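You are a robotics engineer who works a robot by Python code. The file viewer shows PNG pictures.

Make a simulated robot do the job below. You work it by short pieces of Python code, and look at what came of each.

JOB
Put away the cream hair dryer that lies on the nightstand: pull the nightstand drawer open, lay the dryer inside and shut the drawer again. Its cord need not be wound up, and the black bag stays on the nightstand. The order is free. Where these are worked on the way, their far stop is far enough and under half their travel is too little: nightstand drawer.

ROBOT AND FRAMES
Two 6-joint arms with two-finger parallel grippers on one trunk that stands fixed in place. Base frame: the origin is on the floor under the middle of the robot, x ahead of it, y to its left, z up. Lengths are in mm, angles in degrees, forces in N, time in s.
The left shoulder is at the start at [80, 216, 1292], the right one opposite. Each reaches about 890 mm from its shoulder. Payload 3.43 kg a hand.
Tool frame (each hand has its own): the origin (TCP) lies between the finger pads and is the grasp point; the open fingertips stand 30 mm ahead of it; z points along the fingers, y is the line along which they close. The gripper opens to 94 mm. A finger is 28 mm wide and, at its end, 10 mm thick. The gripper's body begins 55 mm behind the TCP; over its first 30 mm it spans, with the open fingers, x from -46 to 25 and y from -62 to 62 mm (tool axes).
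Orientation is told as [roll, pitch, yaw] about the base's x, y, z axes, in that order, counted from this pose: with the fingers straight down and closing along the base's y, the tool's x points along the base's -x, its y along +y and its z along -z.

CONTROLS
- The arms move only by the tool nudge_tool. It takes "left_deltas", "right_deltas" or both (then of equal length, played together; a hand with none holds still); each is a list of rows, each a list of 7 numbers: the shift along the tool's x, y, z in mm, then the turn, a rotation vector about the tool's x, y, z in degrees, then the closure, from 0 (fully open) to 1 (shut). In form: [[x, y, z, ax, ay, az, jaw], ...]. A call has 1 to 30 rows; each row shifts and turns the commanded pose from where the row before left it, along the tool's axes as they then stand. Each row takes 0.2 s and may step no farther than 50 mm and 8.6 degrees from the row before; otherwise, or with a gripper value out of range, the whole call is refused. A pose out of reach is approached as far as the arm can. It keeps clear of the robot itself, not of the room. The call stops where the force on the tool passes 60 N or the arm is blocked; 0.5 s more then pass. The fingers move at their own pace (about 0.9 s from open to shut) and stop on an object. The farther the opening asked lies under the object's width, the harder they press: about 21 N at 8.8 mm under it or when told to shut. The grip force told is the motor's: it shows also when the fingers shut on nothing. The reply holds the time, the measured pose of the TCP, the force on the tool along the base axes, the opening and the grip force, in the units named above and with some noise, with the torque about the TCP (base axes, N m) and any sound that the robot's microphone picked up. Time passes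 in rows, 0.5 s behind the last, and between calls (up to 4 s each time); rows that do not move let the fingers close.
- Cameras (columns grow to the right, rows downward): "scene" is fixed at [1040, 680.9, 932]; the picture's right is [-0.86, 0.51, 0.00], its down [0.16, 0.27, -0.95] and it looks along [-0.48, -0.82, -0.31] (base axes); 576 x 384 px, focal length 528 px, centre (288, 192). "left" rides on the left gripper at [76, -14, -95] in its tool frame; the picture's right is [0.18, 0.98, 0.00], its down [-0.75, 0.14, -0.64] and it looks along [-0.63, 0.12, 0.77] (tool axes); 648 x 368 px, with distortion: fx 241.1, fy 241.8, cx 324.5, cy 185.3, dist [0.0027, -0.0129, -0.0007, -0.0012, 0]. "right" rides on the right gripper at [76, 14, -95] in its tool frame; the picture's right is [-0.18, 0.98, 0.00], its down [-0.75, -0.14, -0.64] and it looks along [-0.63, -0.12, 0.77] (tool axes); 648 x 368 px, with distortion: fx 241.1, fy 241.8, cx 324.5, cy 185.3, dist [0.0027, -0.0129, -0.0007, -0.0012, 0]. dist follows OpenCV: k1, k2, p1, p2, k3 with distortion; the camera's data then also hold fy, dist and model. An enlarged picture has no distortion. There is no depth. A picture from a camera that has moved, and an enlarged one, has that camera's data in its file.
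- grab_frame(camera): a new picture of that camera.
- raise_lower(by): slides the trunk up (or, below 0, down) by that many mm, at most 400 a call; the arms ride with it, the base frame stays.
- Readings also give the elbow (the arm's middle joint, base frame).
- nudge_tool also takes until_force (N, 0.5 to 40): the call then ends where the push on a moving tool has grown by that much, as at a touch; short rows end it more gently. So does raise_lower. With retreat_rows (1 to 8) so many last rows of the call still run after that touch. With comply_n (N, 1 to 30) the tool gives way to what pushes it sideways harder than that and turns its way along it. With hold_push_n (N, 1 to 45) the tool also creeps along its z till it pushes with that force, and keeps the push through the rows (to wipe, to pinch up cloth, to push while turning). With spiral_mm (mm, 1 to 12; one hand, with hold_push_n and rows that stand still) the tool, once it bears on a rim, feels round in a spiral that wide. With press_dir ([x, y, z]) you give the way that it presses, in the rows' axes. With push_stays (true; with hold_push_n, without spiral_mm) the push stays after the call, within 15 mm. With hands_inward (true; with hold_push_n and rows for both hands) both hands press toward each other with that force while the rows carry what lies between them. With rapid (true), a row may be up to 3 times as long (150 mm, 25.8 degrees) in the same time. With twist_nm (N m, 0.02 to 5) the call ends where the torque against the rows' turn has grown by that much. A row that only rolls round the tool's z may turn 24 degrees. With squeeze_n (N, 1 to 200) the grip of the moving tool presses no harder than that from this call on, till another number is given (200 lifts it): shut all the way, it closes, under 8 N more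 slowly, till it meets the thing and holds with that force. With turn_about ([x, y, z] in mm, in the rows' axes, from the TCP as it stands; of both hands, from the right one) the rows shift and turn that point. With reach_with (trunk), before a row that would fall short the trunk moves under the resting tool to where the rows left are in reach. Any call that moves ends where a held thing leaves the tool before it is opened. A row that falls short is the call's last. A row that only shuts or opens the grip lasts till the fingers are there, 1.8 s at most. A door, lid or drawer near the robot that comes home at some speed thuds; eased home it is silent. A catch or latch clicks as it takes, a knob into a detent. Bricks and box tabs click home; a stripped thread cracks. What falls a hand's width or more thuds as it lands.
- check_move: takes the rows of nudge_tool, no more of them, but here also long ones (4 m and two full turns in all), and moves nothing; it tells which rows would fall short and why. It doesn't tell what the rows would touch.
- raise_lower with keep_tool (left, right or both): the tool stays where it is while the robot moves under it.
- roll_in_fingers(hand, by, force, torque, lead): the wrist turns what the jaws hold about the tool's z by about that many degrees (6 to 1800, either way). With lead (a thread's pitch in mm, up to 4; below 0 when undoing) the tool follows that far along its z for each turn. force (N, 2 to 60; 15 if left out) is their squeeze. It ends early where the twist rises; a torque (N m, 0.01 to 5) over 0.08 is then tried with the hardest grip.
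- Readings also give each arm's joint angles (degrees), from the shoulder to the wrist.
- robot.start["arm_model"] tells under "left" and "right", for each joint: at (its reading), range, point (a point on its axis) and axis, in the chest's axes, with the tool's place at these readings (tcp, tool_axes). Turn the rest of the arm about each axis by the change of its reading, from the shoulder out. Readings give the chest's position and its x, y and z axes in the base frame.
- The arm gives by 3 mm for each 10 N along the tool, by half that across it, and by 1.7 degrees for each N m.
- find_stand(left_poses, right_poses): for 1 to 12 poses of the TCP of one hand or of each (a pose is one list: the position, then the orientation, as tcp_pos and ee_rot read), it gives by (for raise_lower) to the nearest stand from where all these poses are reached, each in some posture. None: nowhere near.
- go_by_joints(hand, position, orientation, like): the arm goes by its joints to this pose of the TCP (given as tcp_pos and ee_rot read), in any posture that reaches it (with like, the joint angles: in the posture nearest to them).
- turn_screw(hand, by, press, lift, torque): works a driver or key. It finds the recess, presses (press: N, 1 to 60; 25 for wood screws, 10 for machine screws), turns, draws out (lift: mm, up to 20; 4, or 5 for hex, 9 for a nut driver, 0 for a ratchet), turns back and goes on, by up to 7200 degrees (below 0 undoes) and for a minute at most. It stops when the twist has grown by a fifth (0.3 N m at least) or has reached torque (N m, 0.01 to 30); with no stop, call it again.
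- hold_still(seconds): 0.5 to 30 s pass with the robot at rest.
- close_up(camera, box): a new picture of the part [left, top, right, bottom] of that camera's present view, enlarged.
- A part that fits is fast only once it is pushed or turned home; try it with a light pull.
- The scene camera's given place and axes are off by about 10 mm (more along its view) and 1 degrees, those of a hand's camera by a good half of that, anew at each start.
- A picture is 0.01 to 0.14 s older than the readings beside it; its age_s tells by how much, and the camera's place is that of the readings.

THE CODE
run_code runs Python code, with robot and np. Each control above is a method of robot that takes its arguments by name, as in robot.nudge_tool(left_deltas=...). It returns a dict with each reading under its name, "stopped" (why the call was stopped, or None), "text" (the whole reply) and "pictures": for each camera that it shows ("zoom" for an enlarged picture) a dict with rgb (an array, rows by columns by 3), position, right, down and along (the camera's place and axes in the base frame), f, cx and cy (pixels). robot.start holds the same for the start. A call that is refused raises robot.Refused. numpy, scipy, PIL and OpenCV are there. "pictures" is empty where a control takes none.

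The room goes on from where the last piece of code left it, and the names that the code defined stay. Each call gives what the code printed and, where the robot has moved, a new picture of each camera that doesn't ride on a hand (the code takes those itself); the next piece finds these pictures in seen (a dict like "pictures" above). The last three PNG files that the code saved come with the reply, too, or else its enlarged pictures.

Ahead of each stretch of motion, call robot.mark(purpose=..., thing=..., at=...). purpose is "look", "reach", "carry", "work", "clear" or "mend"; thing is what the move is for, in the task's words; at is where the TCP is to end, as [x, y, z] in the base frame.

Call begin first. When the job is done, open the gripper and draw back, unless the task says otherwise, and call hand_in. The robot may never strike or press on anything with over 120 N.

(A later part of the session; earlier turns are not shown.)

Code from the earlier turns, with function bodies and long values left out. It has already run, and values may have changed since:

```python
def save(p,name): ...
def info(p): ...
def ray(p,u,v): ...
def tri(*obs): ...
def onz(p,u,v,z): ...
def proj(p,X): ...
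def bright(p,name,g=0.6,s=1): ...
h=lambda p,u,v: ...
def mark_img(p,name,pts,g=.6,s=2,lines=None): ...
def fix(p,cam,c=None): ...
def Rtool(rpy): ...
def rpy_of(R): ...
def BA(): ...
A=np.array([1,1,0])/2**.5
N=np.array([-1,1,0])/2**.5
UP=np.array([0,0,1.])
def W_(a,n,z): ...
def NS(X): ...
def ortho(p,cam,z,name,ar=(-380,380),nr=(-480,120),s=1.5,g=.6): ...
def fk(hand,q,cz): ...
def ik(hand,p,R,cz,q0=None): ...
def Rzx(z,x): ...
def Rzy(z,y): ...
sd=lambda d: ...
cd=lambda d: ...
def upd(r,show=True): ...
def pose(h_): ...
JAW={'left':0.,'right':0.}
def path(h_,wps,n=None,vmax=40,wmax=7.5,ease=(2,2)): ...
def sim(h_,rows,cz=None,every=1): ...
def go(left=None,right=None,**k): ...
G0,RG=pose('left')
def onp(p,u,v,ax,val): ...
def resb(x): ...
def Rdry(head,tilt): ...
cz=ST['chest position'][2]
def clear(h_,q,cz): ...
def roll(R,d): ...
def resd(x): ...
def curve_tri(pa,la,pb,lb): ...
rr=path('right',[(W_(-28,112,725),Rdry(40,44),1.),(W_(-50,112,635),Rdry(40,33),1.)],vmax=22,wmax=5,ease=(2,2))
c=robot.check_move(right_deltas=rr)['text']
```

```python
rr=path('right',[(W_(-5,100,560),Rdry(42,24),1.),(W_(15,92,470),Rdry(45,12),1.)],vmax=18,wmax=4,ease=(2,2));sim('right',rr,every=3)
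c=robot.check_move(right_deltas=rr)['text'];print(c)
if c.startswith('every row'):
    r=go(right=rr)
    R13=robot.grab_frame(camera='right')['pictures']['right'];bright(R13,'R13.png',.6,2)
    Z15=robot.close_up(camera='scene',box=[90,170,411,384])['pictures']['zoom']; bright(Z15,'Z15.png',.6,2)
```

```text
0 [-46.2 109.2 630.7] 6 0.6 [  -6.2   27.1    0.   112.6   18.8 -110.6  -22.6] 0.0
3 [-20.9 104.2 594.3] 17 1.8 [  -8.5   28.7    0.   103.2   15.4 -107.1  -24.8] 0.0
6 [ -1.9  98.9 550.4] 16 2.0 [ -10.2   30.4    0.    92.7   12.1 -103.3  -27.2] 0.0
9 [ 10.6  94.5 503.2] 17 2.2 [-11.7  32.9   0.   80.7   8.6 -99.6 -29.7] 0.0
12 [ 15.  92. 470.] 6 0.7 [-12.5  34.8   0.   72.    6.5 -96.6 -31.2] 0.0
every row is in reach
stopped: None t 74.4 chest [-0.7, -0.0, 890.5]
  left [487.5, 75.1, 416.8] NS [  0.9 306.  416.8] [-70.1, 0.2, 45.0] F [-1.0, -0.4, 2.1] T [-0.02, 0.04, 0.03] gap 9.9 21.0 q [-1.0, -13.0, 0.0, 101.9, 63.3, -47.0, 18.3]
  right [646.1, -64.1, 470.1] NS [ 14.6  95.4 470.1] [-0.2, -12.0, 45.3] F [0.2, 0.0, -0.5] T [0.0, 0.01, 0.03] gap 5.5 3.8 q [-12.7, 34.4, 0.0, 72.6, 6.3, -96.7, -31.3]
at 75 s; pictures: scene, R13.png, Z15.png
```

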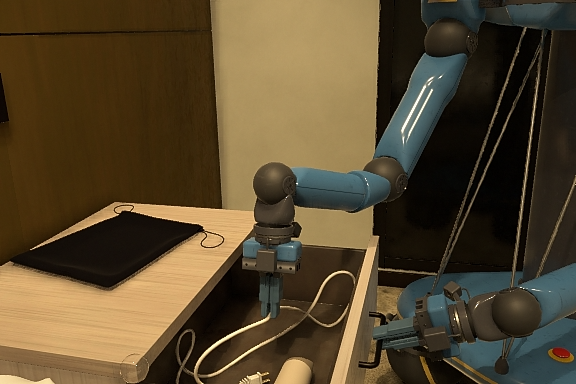

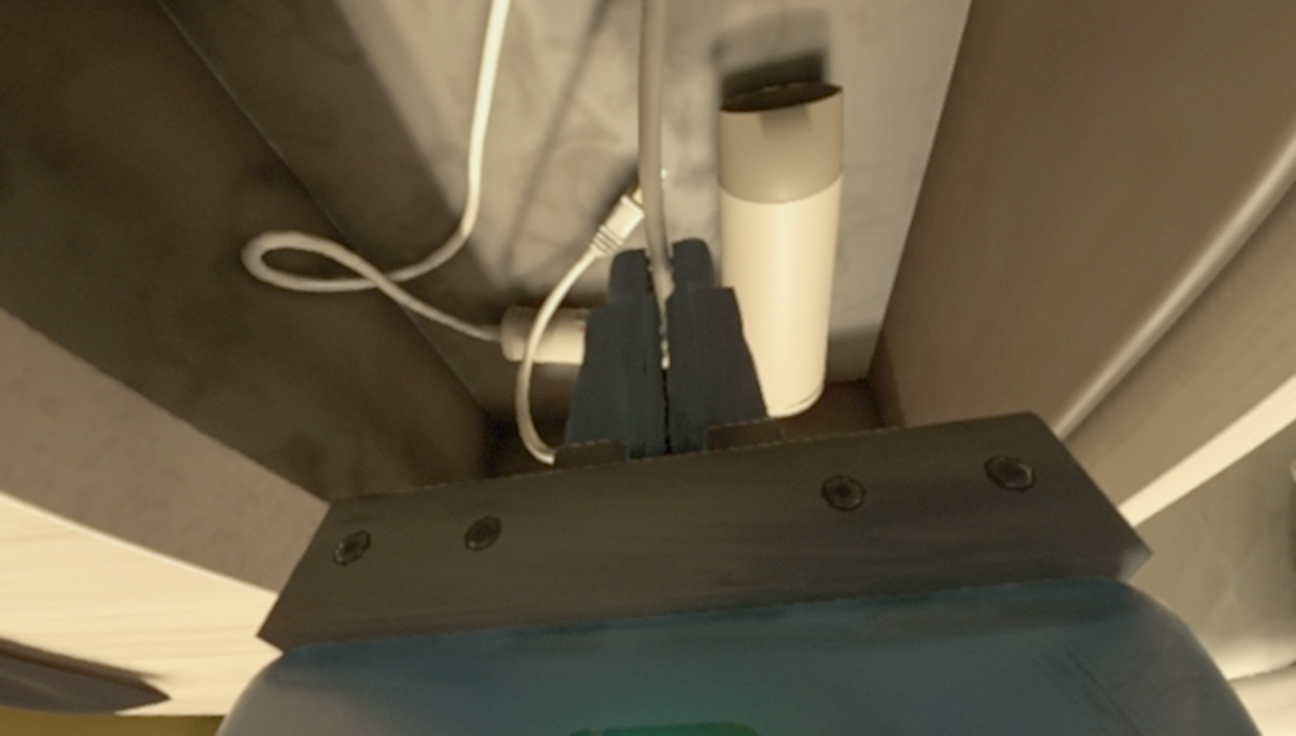

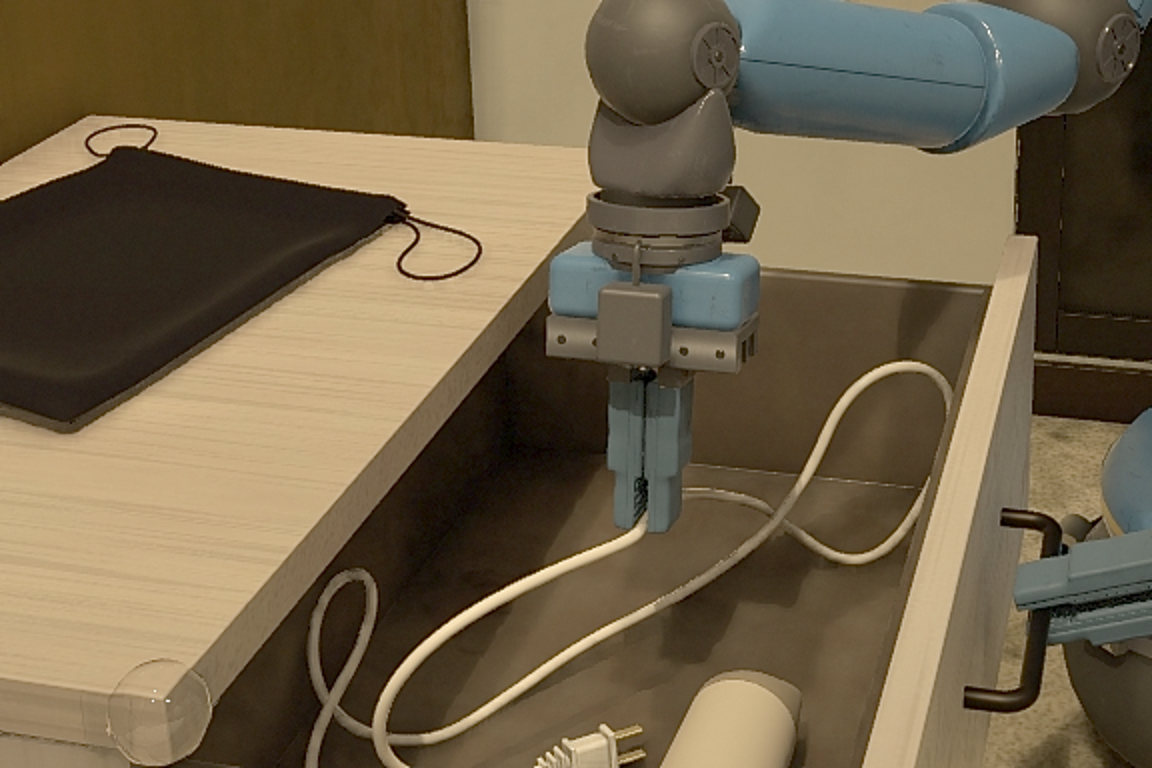

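```python
RE=Rdry(45,6);PE=W_(12,86,392);q_,e=ik('right',PE,RE,cz);print(q_,e,clear('right',q_,cz))
r=go(right=path('right',[(PE,RE,1.)],vmax=20,ease=(1,2)))
PU=W_(-75,105,640);RU=Rdry(32,32)
robot.mark(purpose='clear',thing='cord of the hair dryer',at=PU.round(1).tolist())
JAW['right']=.68
rr=[[0,0,0,0,0,0,.68]]+path('right',[(W_(5,92,490),Rdry(45,12),.6),(PU,RU,0.)],vmax=35,ease=(2,2));sim('right',rr,every=3)
c=robot.check_move(right_deltas=rr)['text'];print(c)
if c.startswith('every row'):
    r=go(right=rr)
    R14=robot.grab_frame(camera='right')['pictures']['right'];bright(R14,'R14.png',.6,2)
    Z16=robot.close_up(camera='scene',box=[90,170,411,384])['pictures']['zoom']; bright(Z16,'Z16.png',.6,2)
```

```text
[-13.   38.    0.   52.8   3.2 -85.8 -32.1] 0.0 {'upper': 75, 'fore1': 49, 'fore2': 52, 'wrist': 44, 'cam': 77, 'body': 14}
stopped: None t 76.5 chest [-0.7, -0.0, 890.5]
  left [487.5, 75.1, 416.8] NS [  0.9 306.  416.8] [-70.1, 0.2, 45.0] F [-0.3, -0.2, 1.1] T [-0.02, 0.03, -0.05] gap 9.9 21.0 q [-1.0, -13.0, 0.0, 102.0, 63.2, -47.0, 18.3]
  right [651.7, -74.9, 393.1] NS [ 11.   83.8 393.1] [0.2, -6.2, 44.7] F [-0.2, 0.8, 0.9] T [-0.03, -0.01, 0.0] gap 5.5 4.6 q [-12.7, 38.0, 0.0, 53.0, 3.4, -85.7, -32.2]
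0 [ 11.   83.8 393.1] 0 0.0 [-12.6  38.    0.   53.1   3.5 -85.9 -32.2] 0.0
3 [  8.2  88.8 460.8] 34 2.0 [-12.2  34.8   0.   70.5   5.6 -96.7 -31.7] 0.0
6 [-14.7  98.2 554.3] 33 4.7 [ -10.3   30.1    0.    94.6    9.7 -106.5  -25.2] 0.0
9 [-67.  104.2 630.9] 24 3.1 [  -6.    25.8    0.   116.    14.4 -113.2  -17.8] 0.0
10 [-75. 105. 640.] 12 1.6 [  -5.3   25.4    0.   118.5   15.1 -114.   -16.8] 0.0
every row is in reach
stopped: None t 79.6 chest [-0.7, -0.0, 890.5]
  left [487.6, 75.1, 416.8] NS [  1.  305.9 416.8] [-70.0, 0.1, 44.9] F [-0.4, -1.4, 0.9] T [-0.01, 0.01, 0.06] gap 9.9 21.1 q [-0.9, -13.0, 0.0, 101.9, 63.4, -47.2, 18.2]
  right [576.8, -118.2, 641.1] NS [-72.6 106.1 641.1] [0.0, -31.8, 32.1] F [-0.2, -1.4, -0.2] T [-0.03, -0.01, -0.03] gap 93.8 0.1 q [-5.6, 25.6, 0.0, 118.2, 14.9, -114.1, -16.8]
at 80 s; pictures: scene, R14.png, Z16.png
```

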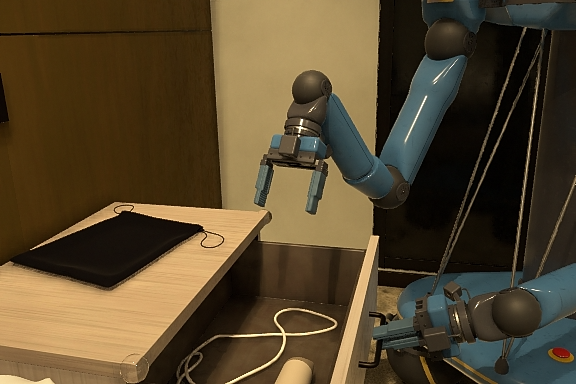

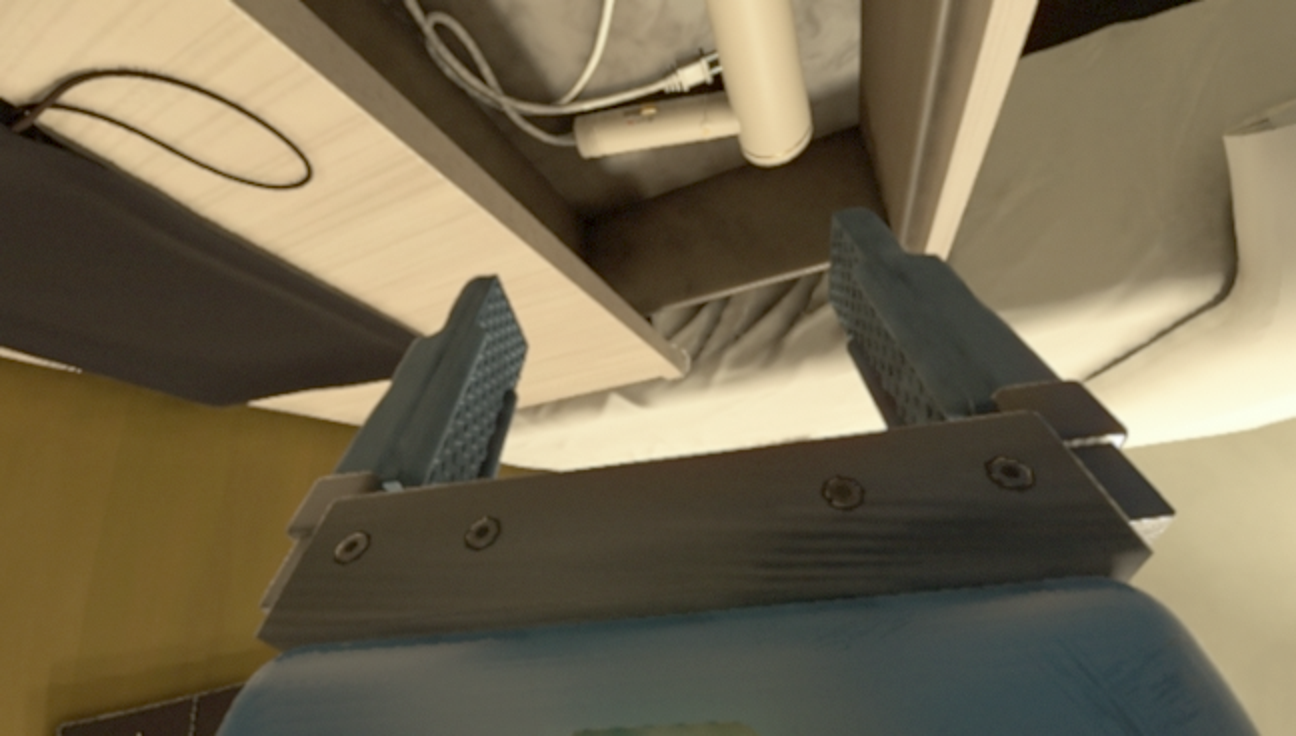

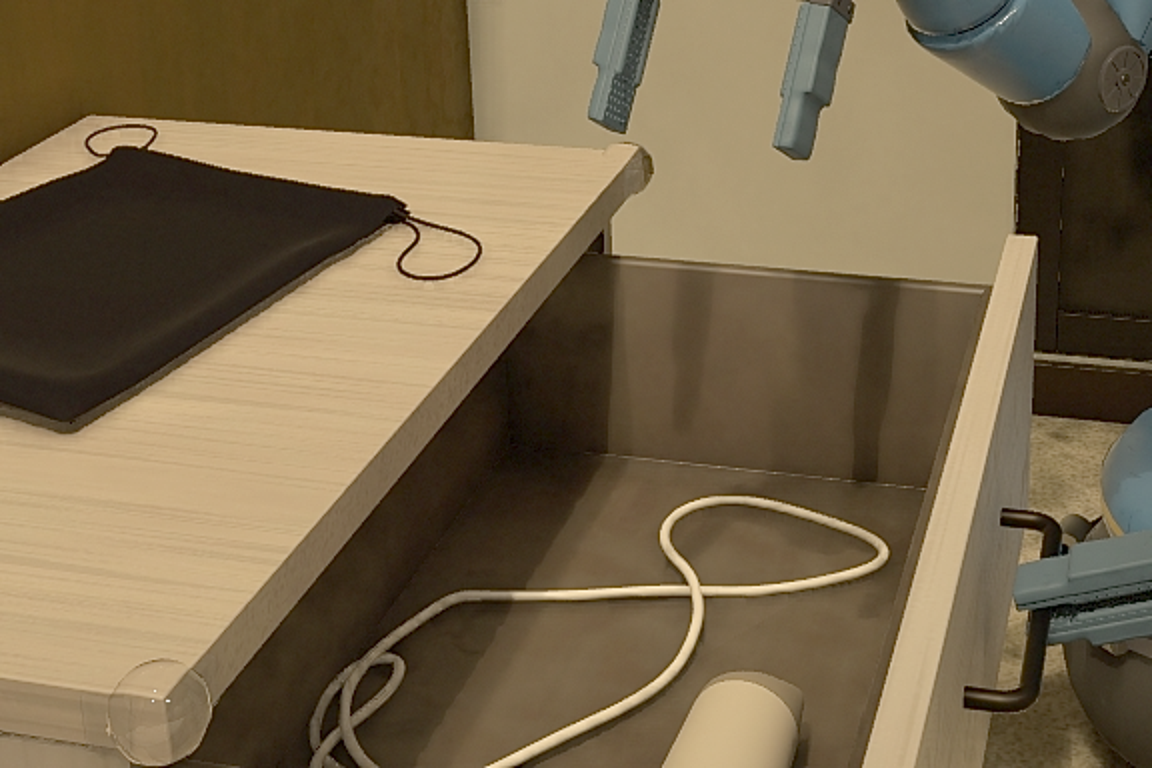

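```python
Z17=robot.close_up(camera='right',box=[270,20,390,90])['pictures']['zoom']; bright(Z17,'Z17.png',.9,1.5)
robot.mark(purpose='work',thing='nightstand drawer',at=G0.round(1).tolist())
rl=path('left',[(G0+14*N,RG,1.)],vmax=22,ease=(3,4))
c=robot.check_move(left_deltas=rl)['text'];print(c)
if c.startswith('every row'):
    r=go(rl,comply_n=10)
    if not r['stopped']:
        r=go(path('left',[(G0-6*N,RG,1.)],n=5,ease=(0,0)),until_force=12)
        print(r['text'][-300:])
    L5=robot.grab_frame(camera='left')['pictures']['left'];bright(L5,'L5.png',.65,2)
    Z18=robot.close_up(camera='scene',box=[90,200,300,384])['pictures']['zoom']; bright(Z18,'Z18.png',.6,2)
```

```text
every row is in reach
stopped: None t 83.2 chest [-0.6, -0.0, 890.5]
  left [675.0, -113.9, 418.2] NS [-1.000e-01  3.970e+01  4.182e+02] [-69.9, 0.0, 45.2] F [-2.0, 1.7, -1.8] T [0.04, 0.04, 0.15] gap 9.9 21.0 q [-22.9, 26.1, 0.0, 53.3, 63.3, -23.2, 20.9]
  right [576.5, -117.9, 640.7] NS [-72.6 106.6 640.7] [0.0, -31.7, 32.0] F [1.3, 0.4, 0.3] T [-0.02, -0.01, -0.03] gap 93.8 0.1 q [-5.6, 25.6, 0.0, 118.2, 14.9, -114.1, -16.8]
stopped: stopped in row 5 (left hand): the force on the tool changed by as much as was asked; the commanded pose now lies on the row's line, as far along as the tool got t 84.8 chest [-0.8, 0.1, 890.5]
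  left [685.9, -123.3, 416.9] NS [  0.9  25.4 416.9] [-70.4, 0.1, 44.8] F [-3.3, 2.2, 0.2] T [0.0, 0.12, -0.11] gap 9.9 21.0 q [-23.3, 29.4, 0.0, 47.3, 70.2, -22.0, 13.8]
  right [576.4, -117.7, 640.8] NS [-72.5 106.8 640.8] [0.0, -31.7, 32.0] F [0.3, 0.3, 0.5] T [-0.02, -0.02, -0.02] gap 93.8 0.0 q [-5.7, 25.5, 0.0, 118.2, 14.9, -114.1, -16.8]
 617.0]
chest position: [-0.8, 0.1, 890.5]
chest axes: [[1.0, -0.0001, 0.0002], [0.0001, 1.0, -0.0002], [-0.0002, 0.0002, 1.0]]
heard: thud
stopped in row 5 (left hand): the force on the tool changed by as much as was asked; the commanded pose now lies on the row's line, as far along as the tool got
at 85 s; pictures: scene, Z17.png, L5.png, Z18.png
```

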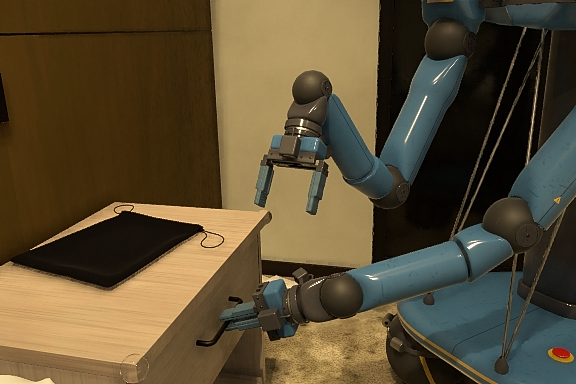

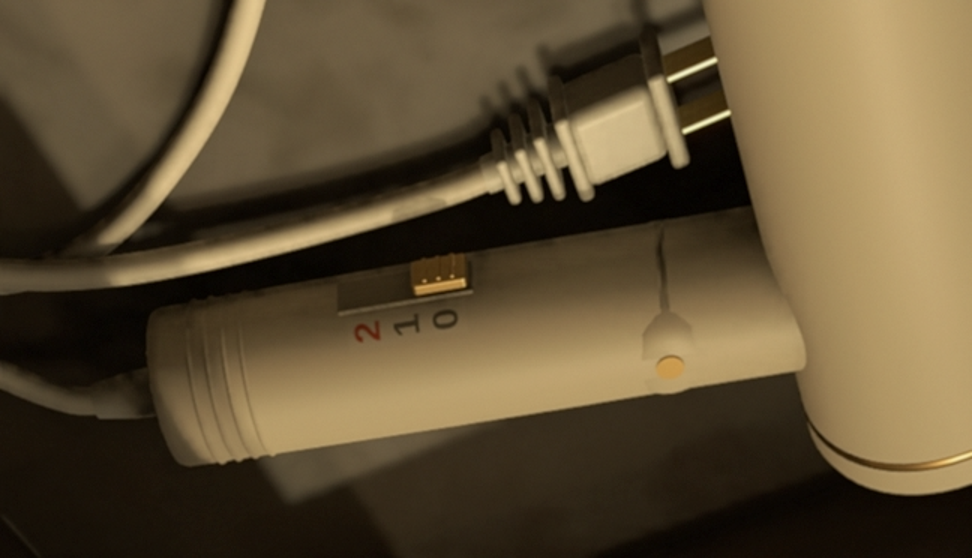

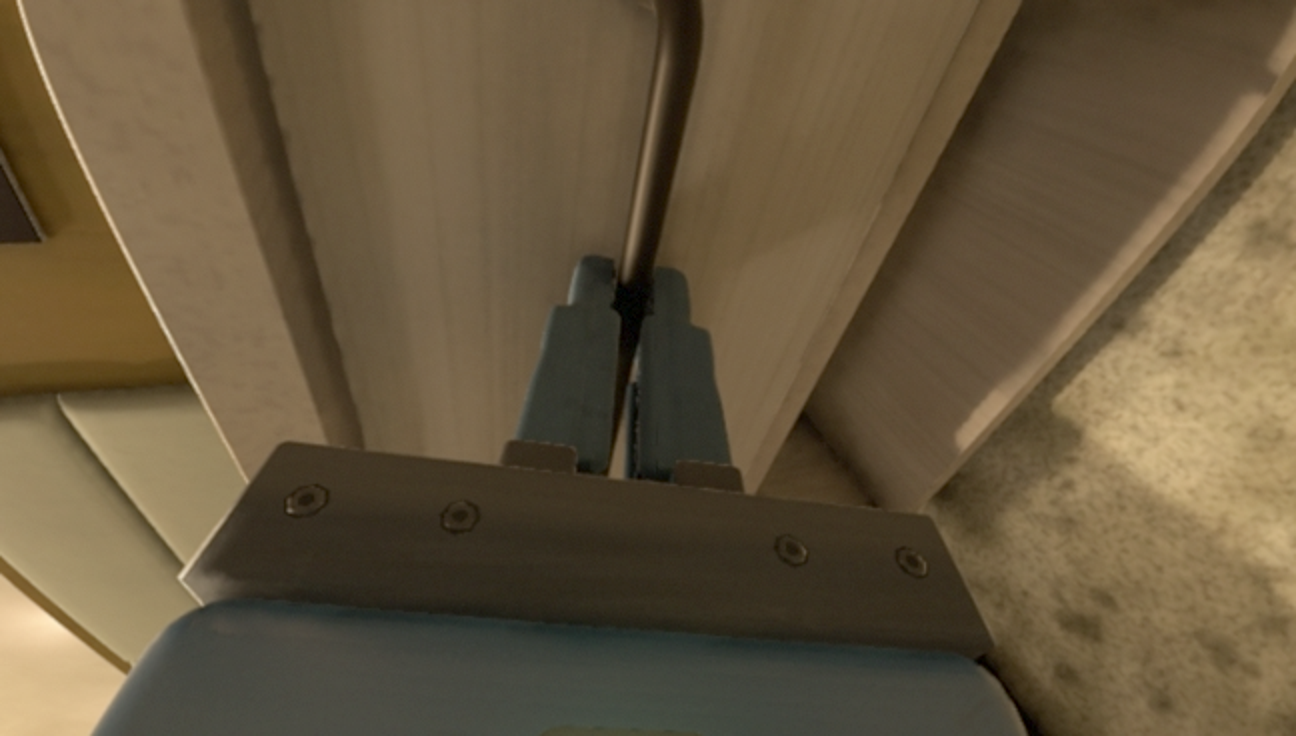

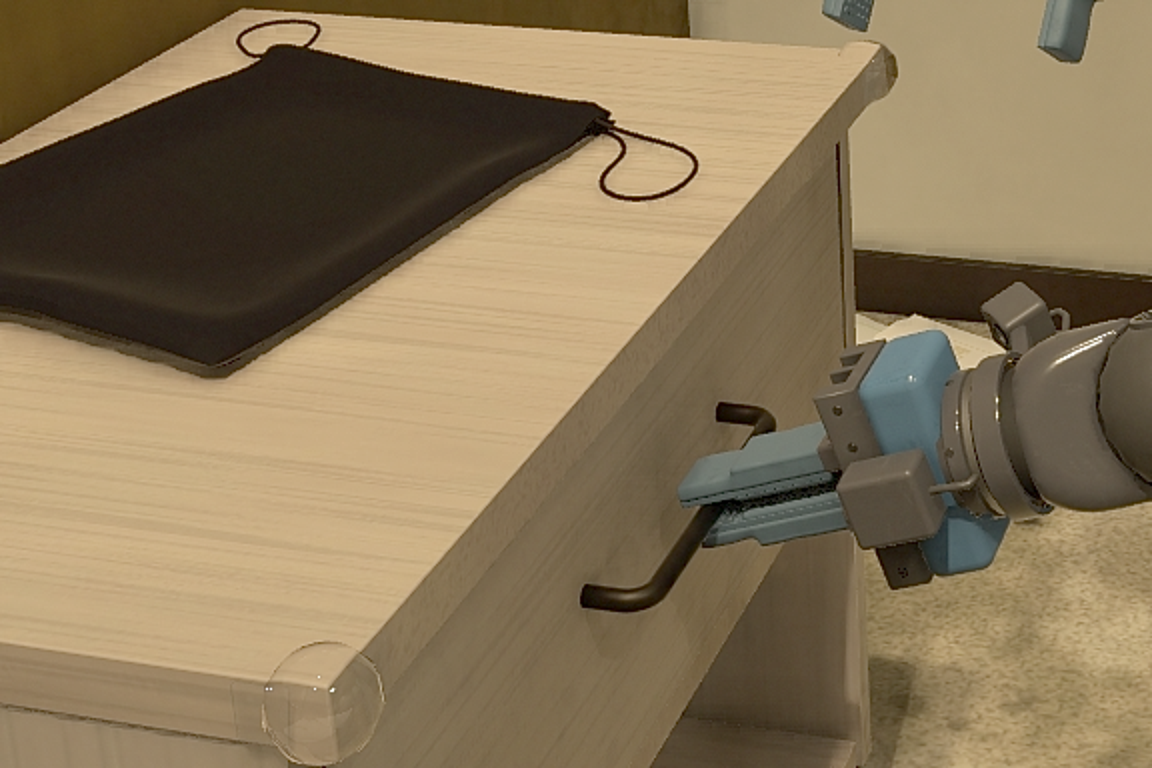

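```python
p,R=pose('left');PB=p-130*R[:,2]+40*A-20*UP
robot.mark(purpose='clear',thing='nightstand drawer',at=PB.round(1).tolist())
JAW['left']=.68
rl=[[0,0,0,0,0,0,.68]]+path('left',[(p-35*R[:,2],R,.62),(PB,R,0.)],vmax=28,ease=(2,2))
c=robot.check_move(left_deltas=rl)['text'];print(c)
if c.startswith('every row'):
    r=go(rl)
Z19=robot.close_up(camera='scene',box=[90,200,300,384])['pictures']['zoom']; bright(Z19,'Z19.png',.6,2)
L6=robot.grab_frame(camera='left')['pictures']['left'];bright(L6,'L6.png',.65,2)
```

```text
every row is in reach
stopped: None t 87.6 chest [-0.6, -0.0, 890.5]
  left [628.6, -7.4, 440.8] NS [ 42.4 147.9 440.8] [-70.2, 0.0, 44.9] F [0.0, 0.0, 0.5] T [-0.01, 0.0, -0.04] gap 93.8 0.0 q [-12.0, 10.6, 0.0, 80.3, 55.7, -38.5, 28.7]
  right [577.1, -118.9, 639.4] NS [-72.9 105.4 639.4] [0.0, -31.7, 32.0] F [1.6, 0.6, 0.3] T [-0.01, -0.01, 0.0] gap 93.8 0.0 q [-5.6, 25.5, 0.0, 118.2, 14.9, -114.1, -16.8]
at 88 s; pictures: scene, Z19.png, L6.png
```

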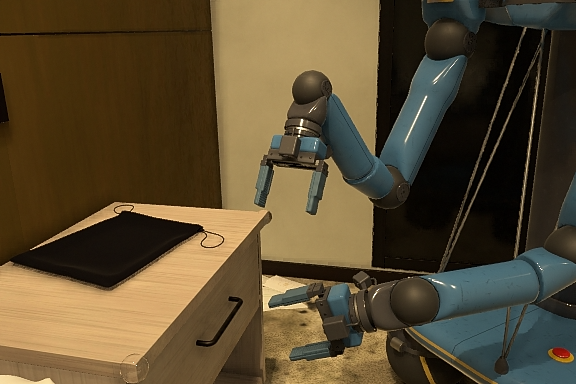

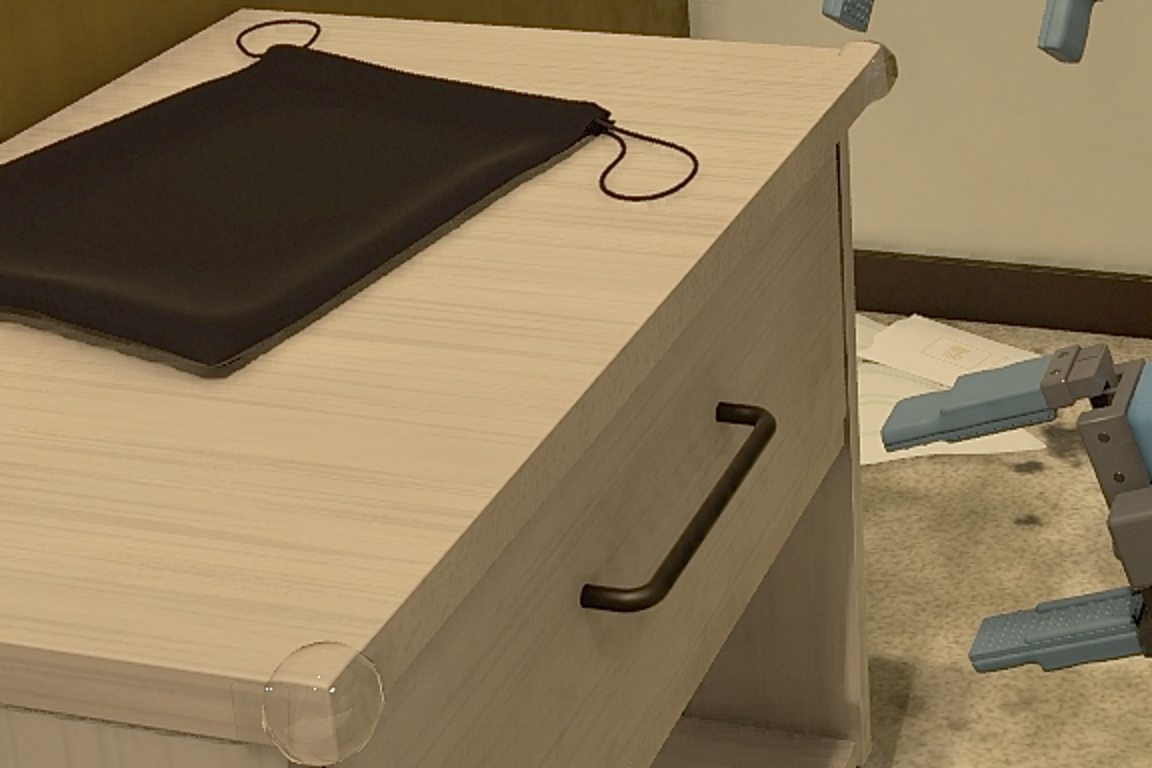

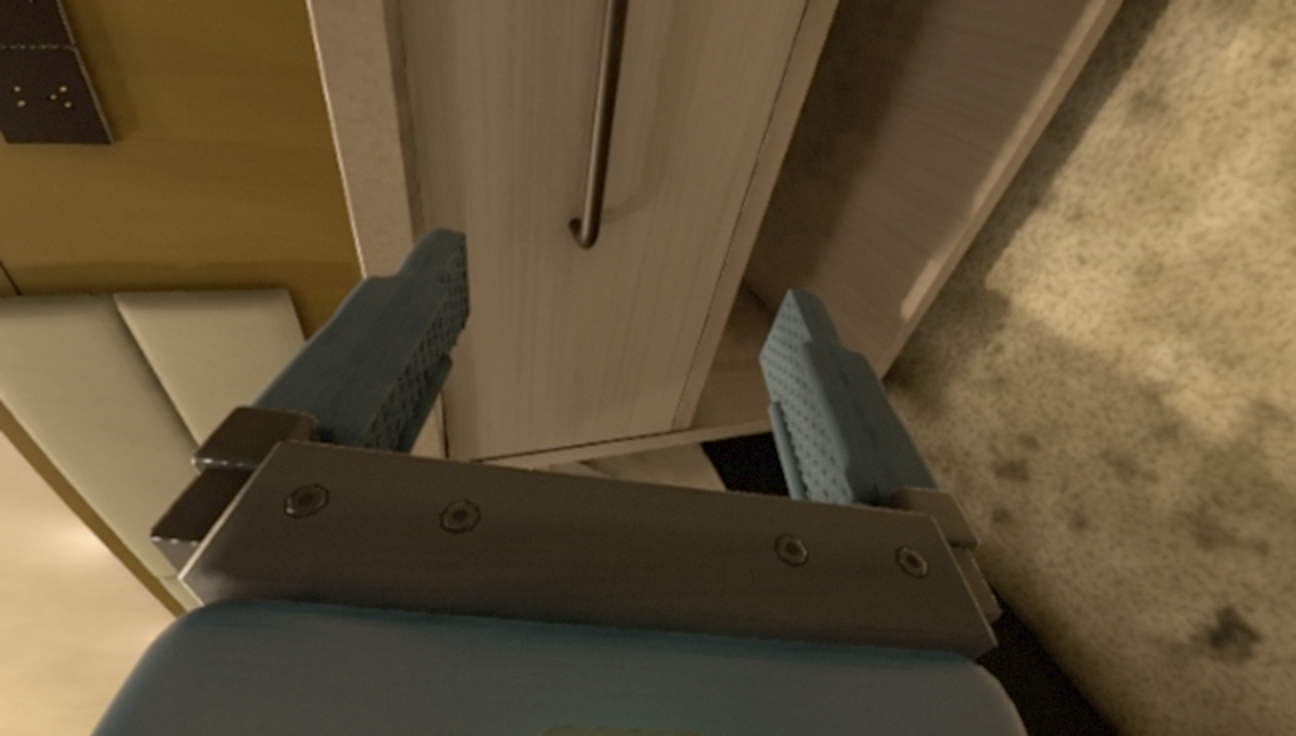

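Request:
hand_in()

```text
Handed in.
```

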